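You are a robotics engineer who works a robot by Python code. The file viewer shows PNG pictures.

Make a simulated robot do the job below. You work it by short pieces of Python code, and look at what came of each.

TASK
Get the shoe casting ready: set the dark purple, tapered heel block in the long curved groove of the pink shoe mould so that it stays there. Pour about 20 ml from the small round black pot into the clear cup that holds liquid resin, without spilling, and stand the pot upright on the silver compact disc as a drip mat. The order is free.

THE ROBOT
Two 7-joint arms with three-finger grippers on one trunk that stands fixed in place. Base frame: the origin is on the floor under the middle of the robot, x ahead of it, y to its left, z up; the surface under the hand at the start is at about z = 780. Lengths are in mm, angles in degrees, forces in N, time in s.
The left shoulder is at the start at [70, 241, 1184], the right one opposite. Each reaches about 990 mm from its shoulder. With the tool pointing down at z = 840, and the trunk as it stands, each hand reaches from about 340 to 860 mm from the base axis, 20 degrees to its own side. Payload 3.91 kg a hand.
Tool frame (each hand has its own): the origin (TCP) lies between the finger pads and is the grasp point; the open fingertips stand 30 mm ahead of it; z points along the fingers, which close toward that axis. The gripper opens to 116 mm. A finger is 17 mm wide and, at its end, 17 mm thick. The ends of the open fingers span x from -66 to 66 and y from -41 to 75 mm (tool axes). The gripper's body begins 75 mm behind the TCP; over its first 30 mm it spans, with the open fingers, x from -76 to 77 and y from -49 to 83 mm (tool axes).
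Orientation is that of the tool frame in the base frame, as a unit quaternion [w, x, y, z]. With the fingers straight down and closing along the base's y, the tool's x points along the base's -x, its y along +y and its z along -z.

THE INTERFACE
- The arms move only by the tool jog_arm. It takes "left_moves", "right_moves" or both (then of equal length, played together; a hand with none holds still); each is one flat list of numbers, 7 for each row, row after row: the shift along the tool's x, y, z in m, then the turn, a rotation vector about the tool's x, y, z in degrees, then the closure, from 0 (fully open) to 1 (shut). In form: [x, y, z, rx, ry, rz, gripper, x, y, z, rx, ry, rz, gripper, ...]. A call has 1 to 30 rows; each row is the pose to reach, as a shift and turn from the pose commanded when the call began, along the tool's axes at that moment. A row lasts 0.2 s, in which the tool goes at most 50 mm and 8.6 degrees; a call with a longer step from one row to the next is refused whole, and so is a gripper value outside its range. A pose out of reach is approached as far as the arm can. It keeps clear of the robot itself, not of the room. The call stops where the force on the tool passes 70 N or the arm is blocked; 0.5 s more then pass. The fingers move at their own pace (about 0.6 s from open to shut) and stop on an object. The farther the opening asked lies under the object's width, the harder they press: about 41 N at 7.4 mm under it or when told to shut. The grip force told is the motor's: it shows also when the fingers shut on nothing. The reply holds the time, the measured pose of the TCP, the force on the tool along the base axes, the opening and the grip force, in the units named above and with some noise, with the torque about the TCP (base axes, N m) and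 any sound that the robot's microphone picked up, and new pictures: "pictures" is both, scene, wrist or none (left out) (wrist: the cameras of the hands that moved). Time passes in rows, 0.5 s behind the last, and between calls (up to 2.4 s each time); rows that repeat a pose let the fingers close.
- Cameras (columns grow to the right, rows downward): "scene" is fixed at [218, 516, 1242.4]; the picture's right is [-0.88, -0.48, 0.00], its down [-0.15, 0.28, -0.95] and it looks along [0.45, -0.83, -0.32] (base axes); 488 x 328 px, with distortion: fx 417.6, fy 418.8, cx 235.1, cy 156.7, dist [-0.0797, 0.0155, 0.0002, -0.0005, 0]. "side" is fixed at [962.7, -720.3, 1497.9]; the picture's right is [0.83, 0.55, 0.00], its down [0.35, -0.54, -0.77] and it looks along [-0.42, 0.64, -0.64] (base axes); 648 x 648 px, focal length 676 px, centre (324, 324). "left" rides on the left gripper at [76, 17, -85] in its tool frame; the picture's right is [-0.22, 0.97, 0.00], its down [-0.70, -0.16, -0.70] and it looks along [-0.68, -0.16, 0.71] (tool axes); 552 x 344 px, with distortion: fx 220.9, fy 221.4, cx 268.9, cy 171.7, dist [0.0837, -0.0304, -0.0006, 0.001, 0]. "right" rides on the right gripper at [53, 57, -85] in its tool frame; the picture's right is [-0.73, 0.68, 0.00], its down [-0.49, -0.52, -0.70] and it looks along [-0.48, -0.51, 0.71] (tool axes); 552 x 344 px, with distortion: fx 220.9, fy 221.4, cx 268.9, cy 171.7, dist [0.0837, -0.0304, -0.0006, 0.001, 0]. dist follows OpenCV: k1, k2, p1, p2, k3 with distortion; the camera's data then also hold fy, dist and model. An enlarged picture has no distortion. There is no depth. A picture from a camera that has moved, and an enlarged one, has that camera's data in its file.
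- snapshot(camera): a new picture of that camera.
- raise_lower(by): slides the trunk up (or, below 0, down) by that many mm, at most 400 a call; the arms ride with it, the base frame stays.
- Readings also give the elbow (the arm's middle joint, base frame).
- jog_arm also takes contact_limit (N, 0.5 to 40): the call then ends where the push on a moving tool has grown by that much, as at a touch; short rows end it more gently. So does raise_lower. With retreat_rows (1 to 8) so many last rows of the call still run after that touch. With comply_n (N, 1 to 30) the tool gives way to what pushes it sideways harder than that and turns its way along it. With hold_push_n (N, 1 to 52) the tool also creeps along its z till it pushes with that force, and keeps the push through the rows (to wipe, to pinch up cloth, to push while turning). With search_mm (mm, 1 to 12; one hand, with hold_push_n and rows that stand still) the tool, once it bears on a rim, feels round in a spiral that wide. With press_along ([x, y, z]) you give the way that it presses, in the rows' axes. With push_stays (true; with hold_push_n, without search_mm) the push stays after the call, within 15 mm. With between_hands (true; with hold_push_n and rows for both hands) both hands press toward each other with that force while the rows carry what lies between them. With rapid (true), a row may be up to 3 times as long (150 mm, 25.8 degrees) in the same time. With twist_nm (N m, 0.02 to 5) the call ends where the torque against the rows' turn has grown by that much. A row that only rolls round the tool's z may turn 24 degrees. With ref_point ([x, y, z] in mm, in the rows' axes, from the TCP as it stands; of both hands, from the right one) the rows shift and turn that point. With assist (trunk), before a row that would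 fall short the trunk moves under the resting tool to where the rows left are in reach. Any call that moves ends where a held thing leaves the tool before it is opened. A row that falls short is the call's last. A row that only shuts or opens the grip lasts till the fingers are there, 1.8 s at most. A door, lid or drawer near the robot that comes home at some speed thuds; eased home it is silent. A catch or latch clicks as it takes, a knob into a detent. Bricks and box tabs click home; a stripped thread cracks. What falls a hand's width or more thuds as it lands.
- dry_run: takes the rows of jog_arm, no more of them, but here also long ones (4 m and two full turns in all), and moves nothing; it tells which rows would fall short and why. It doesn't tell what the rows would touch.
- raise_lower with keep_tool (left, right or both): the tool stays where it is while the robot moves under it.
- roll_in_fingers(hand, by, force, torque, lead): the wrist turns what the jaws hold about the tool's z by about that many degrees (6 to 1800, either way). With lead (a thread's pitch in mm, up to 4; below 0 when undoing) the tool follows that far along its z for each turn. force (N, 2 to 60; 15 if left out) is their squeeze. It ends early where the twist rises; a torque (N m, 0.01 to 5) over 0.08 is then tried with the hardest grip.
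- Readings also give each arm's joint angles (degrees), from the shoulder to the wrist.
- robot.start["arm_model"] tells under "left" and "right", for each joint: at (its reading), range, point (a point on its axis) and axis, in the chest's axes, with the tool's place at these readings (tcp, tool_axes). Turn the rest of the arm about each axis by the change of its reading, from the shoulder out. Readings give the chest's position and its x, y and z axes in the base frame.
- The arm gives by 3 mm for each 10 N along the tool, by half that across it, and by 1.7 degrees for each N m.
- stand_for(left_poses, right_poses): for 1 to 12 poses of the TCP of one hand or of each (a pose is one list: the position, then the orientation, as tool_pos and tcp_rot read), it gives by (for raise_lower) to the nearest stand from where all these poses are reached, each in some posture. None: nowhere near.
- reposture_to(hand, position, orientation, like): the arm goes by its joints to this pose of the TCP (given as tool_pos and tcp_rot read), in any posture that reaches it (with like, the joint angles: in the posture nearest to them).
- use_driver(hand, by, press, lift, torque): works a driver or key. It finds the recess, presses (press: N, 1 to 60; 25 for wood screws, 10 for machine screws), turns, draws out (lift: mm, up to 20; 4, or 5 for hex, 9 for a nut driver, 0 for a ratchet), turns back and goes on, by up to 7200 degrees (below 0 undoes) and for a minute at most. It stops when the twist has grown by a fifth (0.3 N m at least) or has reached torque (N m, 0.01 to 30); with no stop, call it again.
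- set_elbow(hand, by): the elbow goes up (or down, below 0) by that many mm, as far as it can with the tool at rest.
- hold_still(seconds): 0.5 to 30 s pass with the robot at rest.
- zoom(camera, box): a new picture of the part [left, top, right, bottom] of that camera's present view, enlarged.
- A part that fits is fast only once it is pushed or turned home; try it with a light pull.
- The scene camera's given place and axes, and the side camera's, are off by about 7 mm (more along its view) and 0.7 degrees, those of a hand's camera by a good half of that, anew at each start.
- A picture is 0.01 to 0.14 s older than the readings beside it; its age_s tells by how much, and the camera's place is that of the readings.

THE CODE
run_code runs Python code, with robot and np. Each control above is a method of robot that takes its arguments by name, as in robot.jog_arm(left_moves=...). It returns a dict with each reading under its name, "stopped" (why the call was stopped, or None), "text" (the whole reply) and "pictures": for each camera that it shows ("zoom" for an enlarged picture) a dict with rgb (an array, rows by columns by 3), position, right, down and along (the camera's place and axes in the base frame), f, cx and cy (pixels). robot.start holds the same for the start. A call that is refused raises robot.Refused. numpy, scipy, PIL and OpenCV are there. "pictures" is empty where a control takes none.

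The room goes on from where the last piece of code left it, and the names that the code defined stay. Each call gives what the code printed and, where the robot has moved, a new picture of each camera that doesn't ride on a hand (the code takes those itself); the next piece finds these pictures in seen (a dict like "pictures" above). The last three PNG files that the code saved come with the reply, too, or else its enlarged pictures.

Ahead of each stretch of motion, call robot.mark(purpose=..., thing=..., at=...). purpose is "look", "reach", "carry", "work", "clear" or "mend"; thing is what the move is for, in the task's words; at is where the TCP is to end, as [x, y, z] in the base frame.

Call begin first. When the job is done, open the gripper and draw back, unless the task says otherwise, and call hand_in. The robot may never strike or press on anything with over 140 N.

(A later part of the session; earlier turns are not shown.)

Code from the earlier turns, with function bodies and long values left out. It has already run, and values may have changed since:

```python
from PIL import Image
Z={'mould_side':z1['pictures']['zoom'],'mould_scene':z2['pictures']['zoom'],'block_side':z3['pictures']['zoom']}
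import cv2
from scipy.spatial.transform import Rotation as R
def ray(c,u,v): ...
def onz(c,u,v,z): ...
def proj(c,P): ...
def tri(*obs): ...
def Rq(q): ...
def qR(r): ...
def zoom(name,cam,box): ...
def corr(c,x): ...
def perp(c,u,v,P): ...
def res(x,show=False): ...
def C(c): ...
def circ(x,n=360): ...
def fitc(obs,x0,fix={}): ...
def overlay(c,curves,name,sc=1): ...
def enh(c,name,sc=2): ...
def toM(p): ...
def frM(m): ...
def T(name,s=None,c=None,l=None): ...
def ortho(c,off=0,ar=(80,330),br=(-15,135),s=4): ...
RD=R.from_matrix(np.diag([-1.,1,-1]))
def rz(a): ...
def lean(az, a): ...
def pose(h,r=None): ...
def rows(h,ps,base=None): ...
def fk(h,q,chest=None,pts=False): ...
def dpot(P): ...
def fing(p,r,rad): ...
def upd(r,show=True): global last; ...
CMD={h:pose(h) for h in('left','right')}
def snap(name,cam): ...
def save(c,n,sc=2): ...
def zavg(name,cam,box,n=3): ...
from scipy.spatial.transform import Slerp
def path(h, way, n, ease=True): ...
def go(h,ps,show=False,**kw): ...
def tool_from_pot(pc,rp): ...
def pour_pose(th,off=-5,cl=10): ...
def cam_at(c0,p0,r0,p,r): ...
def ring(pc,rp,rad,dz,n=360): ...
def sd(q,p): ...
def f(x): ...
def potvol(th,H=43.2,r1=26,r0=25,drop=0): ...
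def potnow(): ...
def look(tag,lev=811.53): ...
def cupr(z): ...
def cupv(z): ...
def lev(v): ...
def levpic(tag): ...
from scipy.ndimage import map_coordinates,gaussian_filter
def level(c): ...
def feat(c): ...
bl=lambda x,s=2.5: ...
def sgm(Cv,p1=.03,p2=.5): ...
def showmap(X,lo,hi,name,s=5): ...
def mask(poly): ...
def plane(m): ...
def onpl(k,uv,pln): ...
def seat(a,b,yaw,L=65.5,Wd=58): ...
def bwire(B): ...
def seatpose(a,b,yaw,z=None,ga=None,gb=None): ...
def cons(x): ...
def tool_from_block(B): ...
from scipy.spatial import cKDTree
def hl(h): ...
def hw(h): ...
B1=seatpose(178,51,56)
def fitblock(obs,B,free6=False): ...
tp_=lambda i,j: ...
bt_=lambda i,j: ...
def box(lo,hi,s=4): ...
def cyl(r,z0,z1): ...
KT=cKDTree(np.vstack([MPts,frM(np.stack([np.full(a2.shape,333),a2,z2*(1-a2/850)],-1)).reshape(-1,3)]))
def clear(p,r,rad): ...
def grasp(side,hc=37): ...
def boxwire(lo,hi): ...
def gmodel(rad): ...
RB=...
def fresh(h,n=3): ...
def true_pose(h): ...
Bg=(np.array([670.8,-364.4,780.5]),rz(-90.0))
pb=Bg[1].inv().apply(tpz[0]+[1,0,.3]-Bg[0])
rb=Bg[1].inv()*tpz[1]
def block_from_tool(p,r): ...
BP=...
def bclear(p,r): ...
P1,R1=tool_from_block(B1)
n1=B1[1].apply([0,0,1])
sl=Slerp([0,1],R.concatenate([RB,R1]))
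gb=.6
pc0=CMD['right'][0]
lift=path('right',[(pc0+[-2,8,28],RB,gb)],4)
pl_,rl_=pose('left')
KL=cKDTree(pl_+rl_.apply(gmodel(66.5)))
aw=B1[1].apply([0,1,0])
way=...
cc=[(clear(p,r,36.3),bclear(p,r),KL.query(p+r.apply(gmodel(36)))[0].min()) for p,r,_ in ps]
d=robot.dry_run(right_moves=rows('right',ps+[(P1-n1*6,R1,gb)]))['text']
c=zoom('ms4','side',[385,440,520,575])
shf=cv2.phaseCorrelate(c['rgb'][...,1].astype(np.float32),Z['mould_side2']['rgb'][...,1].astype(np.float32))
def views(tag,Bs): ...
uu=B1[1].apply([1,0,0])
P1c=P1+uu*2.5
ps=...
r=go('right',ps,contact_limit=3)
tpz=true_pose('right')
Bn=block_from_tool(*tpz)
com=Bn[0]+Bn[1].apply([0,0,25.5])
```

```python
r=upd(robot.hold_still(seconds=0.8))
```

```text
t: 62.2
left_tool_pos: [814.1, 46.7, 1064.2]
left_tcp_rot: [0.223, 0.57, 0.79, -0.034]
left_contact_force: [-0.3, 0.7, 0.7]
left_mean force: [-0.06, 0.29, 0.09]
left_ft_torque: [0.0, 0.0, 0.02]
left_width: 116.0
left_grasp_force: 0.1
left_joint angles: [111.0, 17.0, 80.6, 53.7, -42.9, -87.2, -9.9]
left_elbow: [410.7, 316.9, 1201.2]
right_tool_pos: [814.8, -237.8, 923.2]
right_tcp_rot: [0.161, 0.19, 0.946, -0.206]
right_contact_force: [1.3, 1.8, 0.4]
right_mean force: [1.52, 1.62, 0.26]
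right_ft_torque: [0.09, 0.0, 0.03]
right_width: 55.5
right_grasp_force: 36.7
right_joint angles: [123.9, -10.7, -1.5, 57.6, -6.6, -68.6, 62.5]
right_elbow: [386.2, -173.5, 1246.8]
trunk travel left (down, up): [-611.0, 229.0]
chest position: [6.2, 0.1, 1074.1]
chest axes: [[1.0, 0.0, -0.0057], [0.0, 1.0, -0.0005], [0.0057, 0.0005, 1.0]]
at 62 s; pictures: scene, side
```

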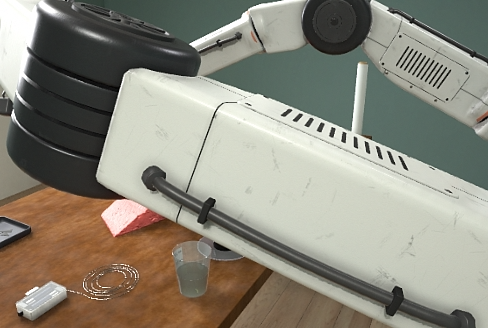

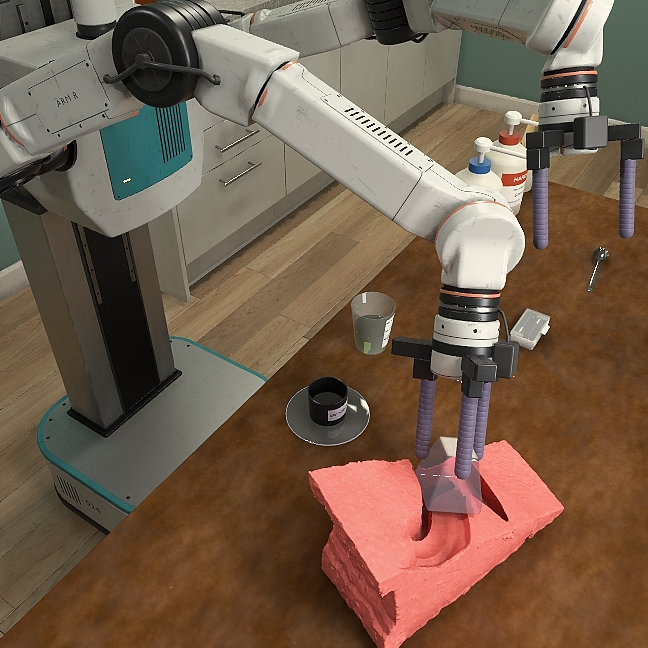

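```python
p0,r0=CMD['right']
robot.mark(purpose='clear',thing='dark purple, tapered heel block',at=[680,-290,1060])
go('right',[(p0,r0,x) for x in(.53,.48,.44)])
views('12',None)
c=zoom('s12b','side',[385,415,525,555]);print(np.abs(gaussian_filter(c['rgb'][...,1].astype(float)-Z['s12']['rgb'][...,1],2)).max())
```

```text
t 63.3 pos [ 815.4 -239.2  922.5] err [ 0.5 -1.4 -0.7] rot err [ 0.13 -0.05 -0.09] F [0.2, -0.5, -1.1] w 65.0 gf 0.1 q [123.7, -10.6, -1.5, 57.3, -6.6, -68.7, 62.4] chest [5.9, -0.2, 1074.1]
left_mean force: [0.01, -0.05, 0.13]
right_mean force: [0.71, 0.52, 0.36]
1.243379691678689
at 63 s; pictures: scene, side, a.png, b.png, c.png
```

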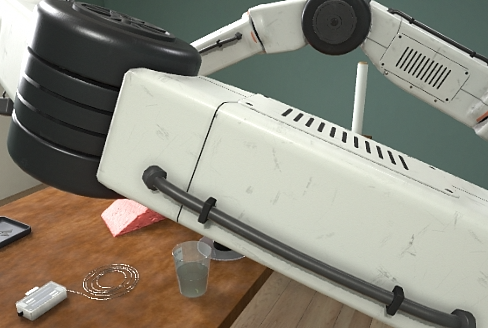

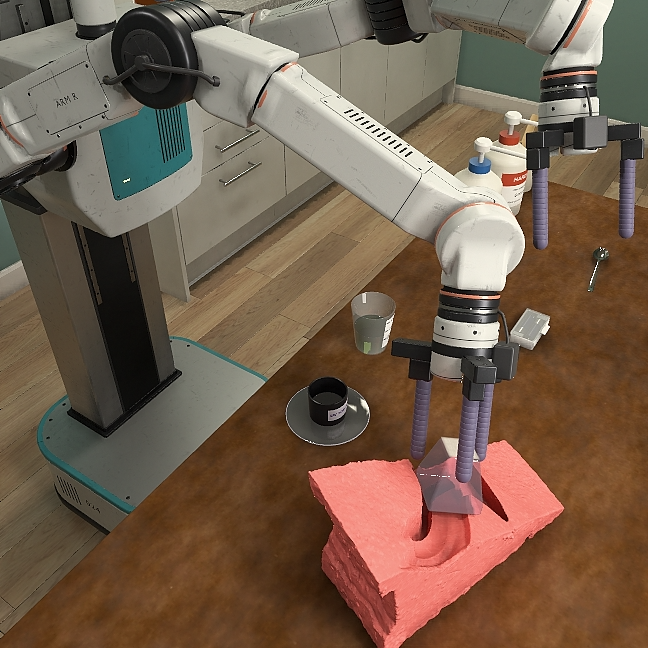

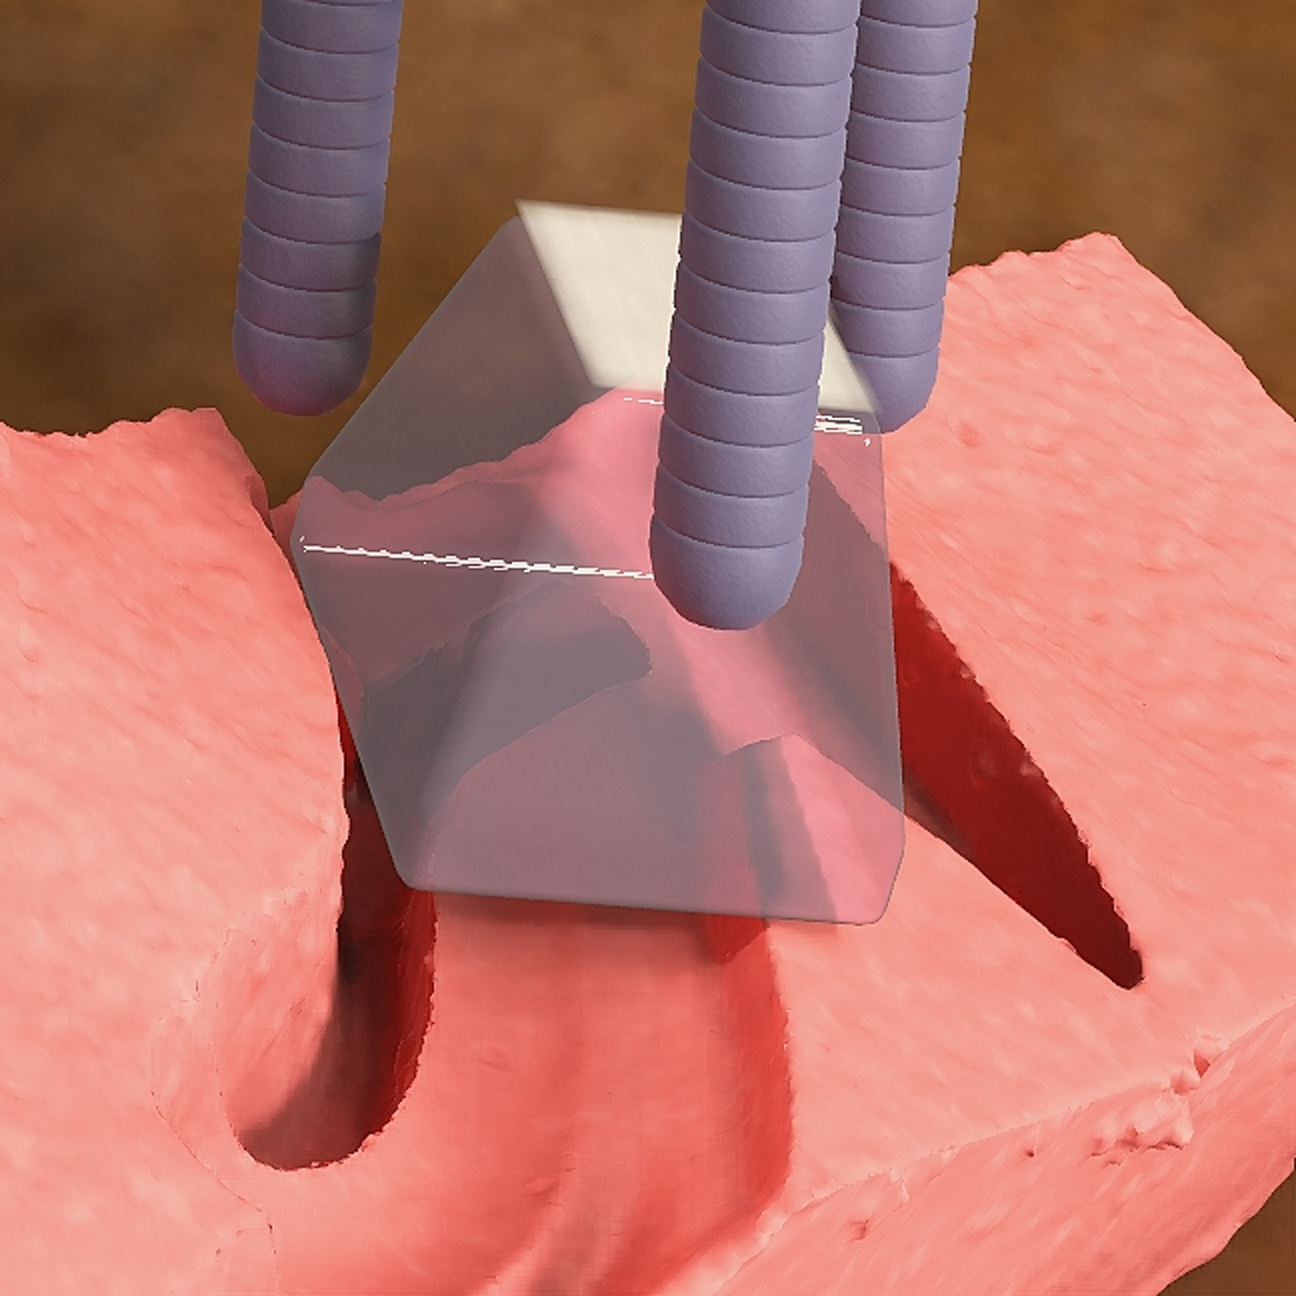

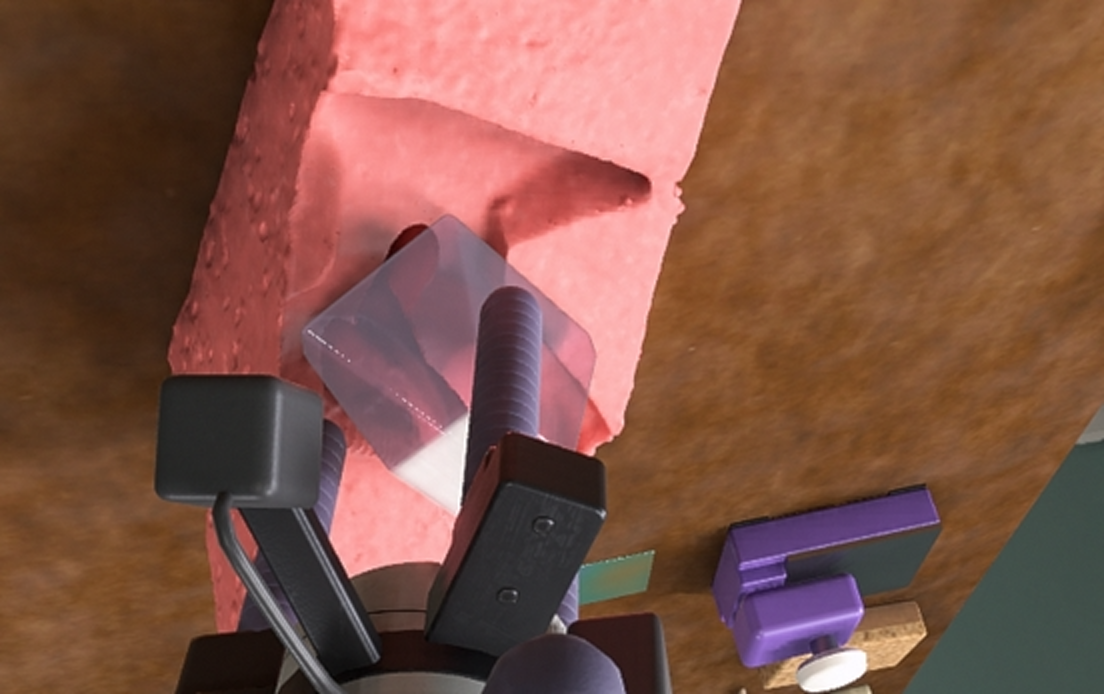

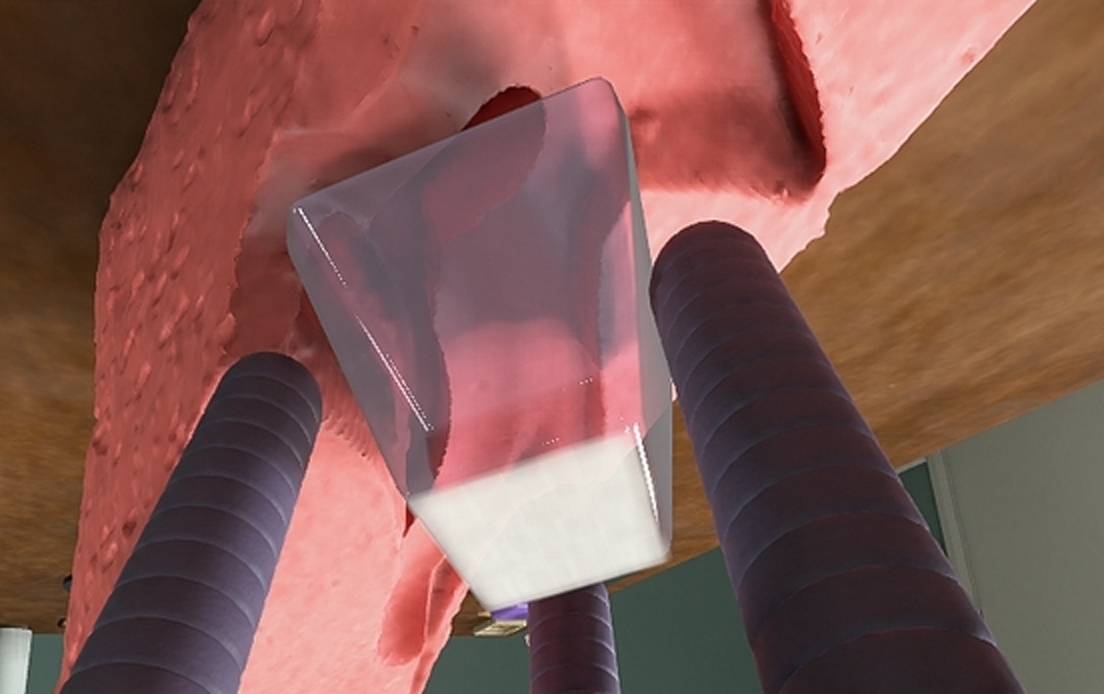

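```python
rend=rz(-15)*RD;s2=Slerp([0,1],R.concatenate([r0,rend]))
way=[(p0+n1*22+aw*1.5,r0,.38),(p0+n1*40+[0,0,22],s2(.08),.28),(np.array([765,-240,1030.]),s2(.5),.08),(np.array([650,-290,1060.]),rend,0)]
ps=path('right',way,15)
KB=cKDTree(Bn[0]+aw*1.5+Bn[1].apply(BP))
cc=np.array([(clear(p,r,66.5-58*x),KB.query(p+r.apply(gmodel(66.5-58*x)))[0].min(),KL.query(p+r.apply(gmodel(66.5-58*x)))[0].min()) for p,r,x in ps]);print(cc.T)
d=robot.dry_run(right_moves=rows('right',ps))['text'];print(d)
if 'every row' in d and cc[3:].min()>6:
    robot.mark(purpose='clear',thing='dark purple, tapered heel block',at=[650,-290,1060])
    go('right',ps)
    a=zoom('s13','side',[385,415,525,555]);upd(robot.hold_still(seconds=3),False);b=zoom('s14','side',[385,415,525,555])
    df=lambda x,y:np.abs(gaussian_filter(x['rgb'][330:500,130:480,1].astype(float)-y['rgb'][330:500,130:480,1],1.5)).max()
    print('change over 3 s',df(a,b),'since release',df(b,Z['s12']))
    save(b,'a.png');save(zoom('l14','left',[175,105,300,205]),'b.png');save(zoom('fin','side',[270,280,440,450]),'c.png',1)
    print('ml added',level(zoom('csf','side',[325,275,425,375]))-.6)
```

```text
[[ 14.9   25.2   38.5   54.5   68.    80.4   92.4   99.6   93.9   87.7   81.9   77.8   75.6   75.3   75.7 ]
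 [  5.78   9.65  15.81  30.06  47.07  64.38  80.8   92.29 103.35 115.97 129.39 142.35 153.73 162.56 168.  ]
 [ 43.28  40.57  44.28  53.26  70.75  86.84 109.42 129.46 145.79 162.86 178.98 193.2  205.21 214.9  220.99]]
every row is in reach
t 66.7 pos [ 650.5 -291.4 1060.4] err [ 0.5 -1.4  0.4] rot err [ 0.01  0.11 -0.29] F [-1.2, 0.1, -0.6] w 115.3 gf 0.0 q [152.5, 13.4, 7.9, 82.4, 8.3, -85.2, 46.1] chest [5.6, -1.2, 1074.8]
change over 3 s 1.6714064724662938 since release 20.30910590060352
ml added 19.299999999999997
at 70 s; pictures: scene, side, a.png, b.png, c.png
```

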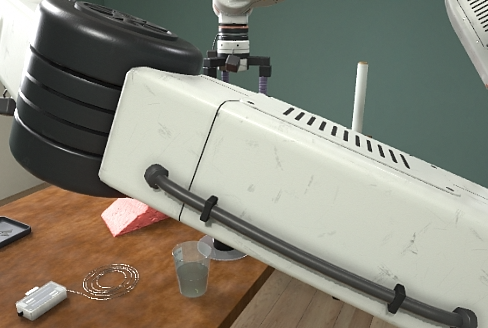

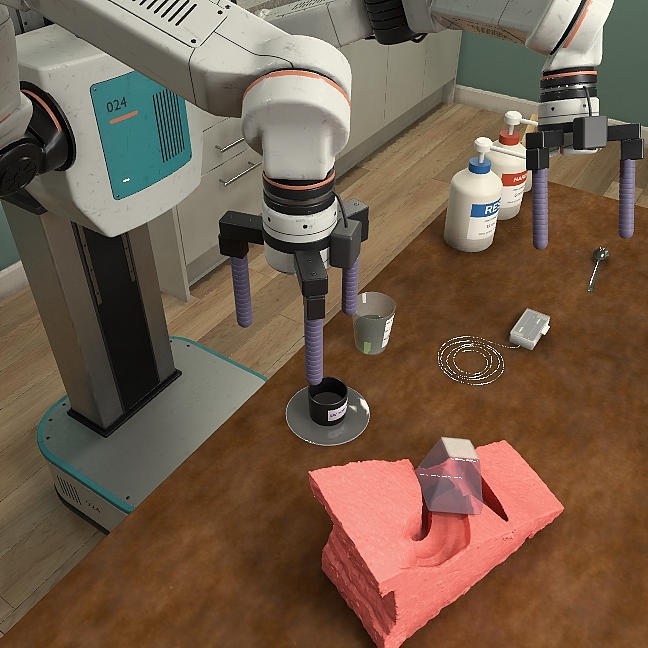

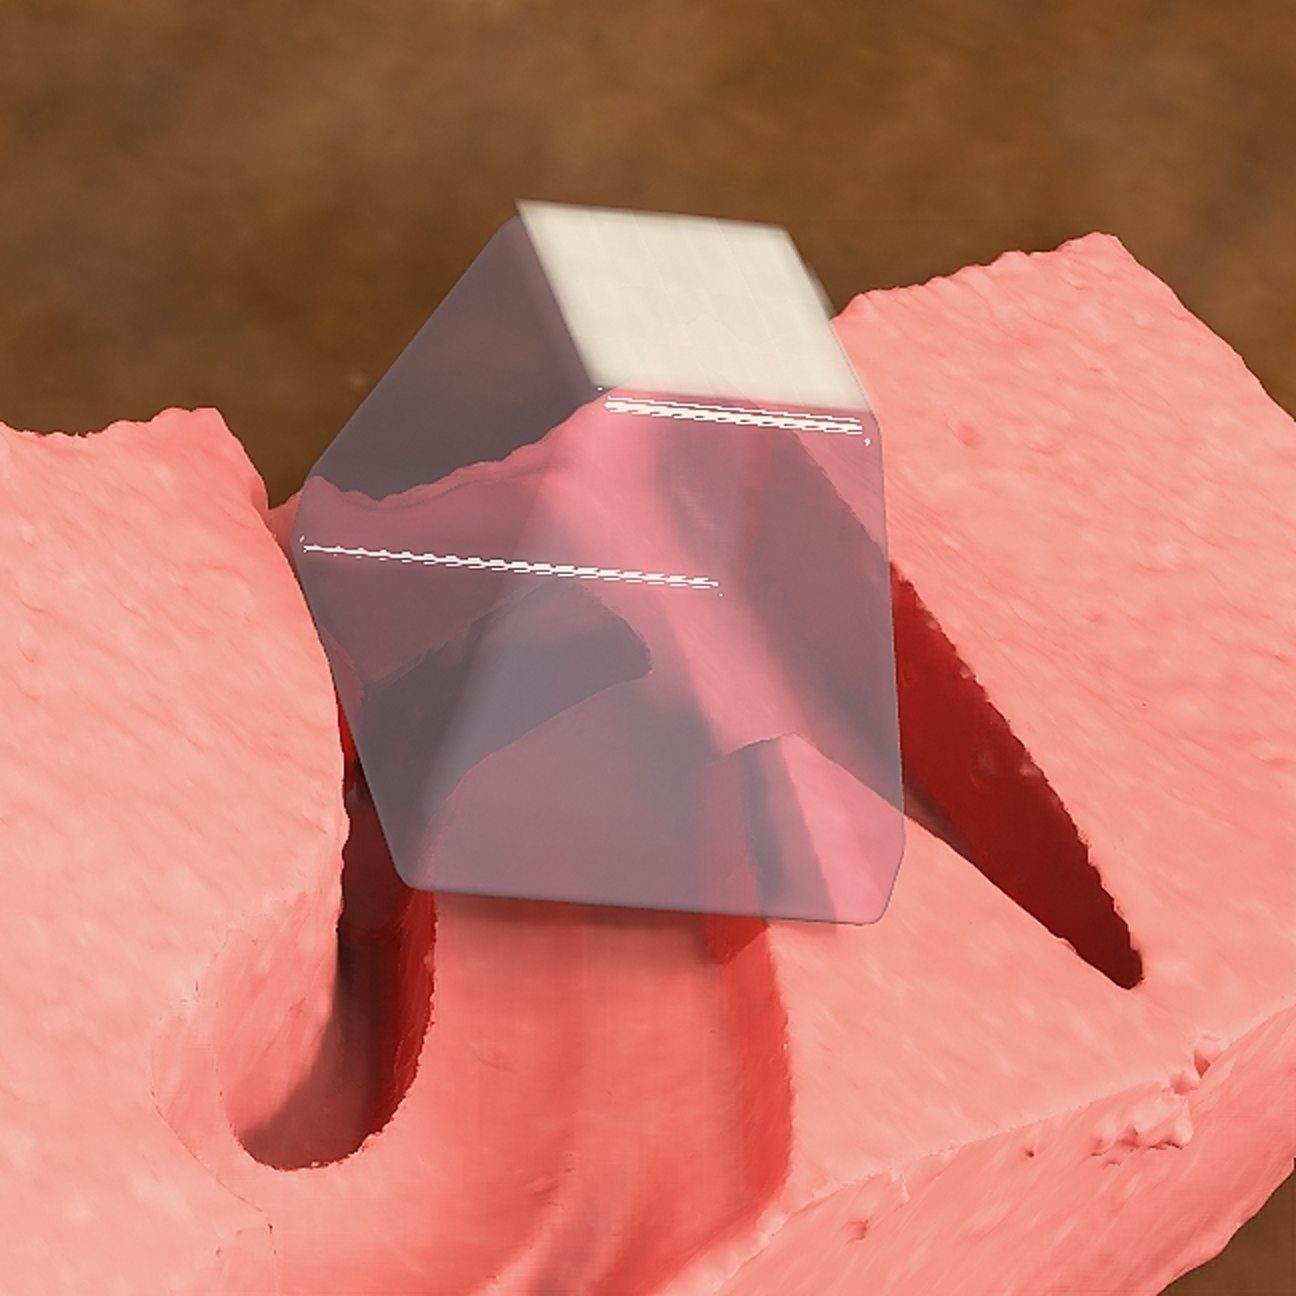

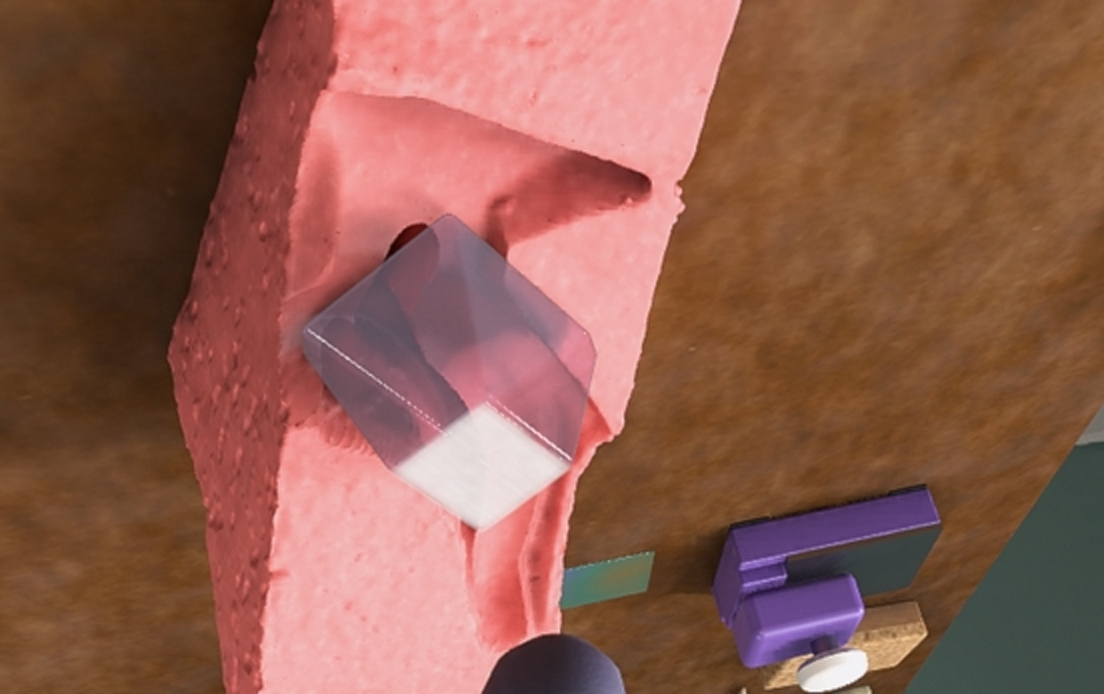

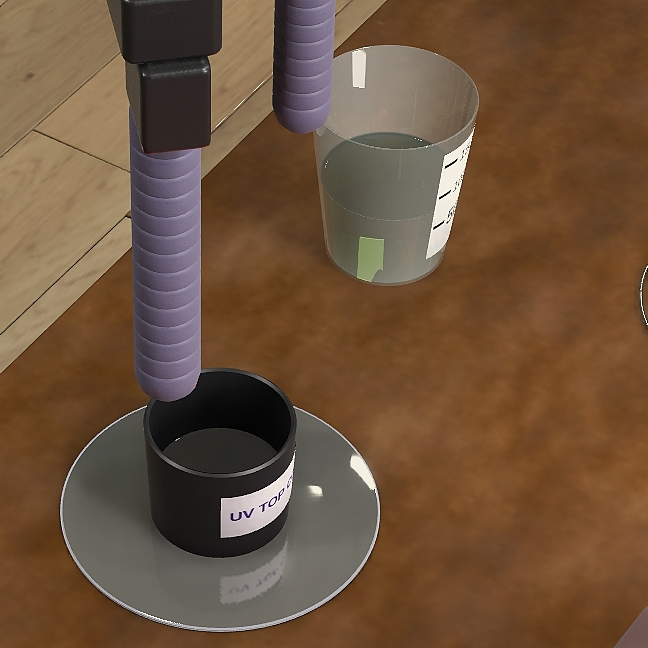

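Request:
hand_in()

```text
Handed in.
```

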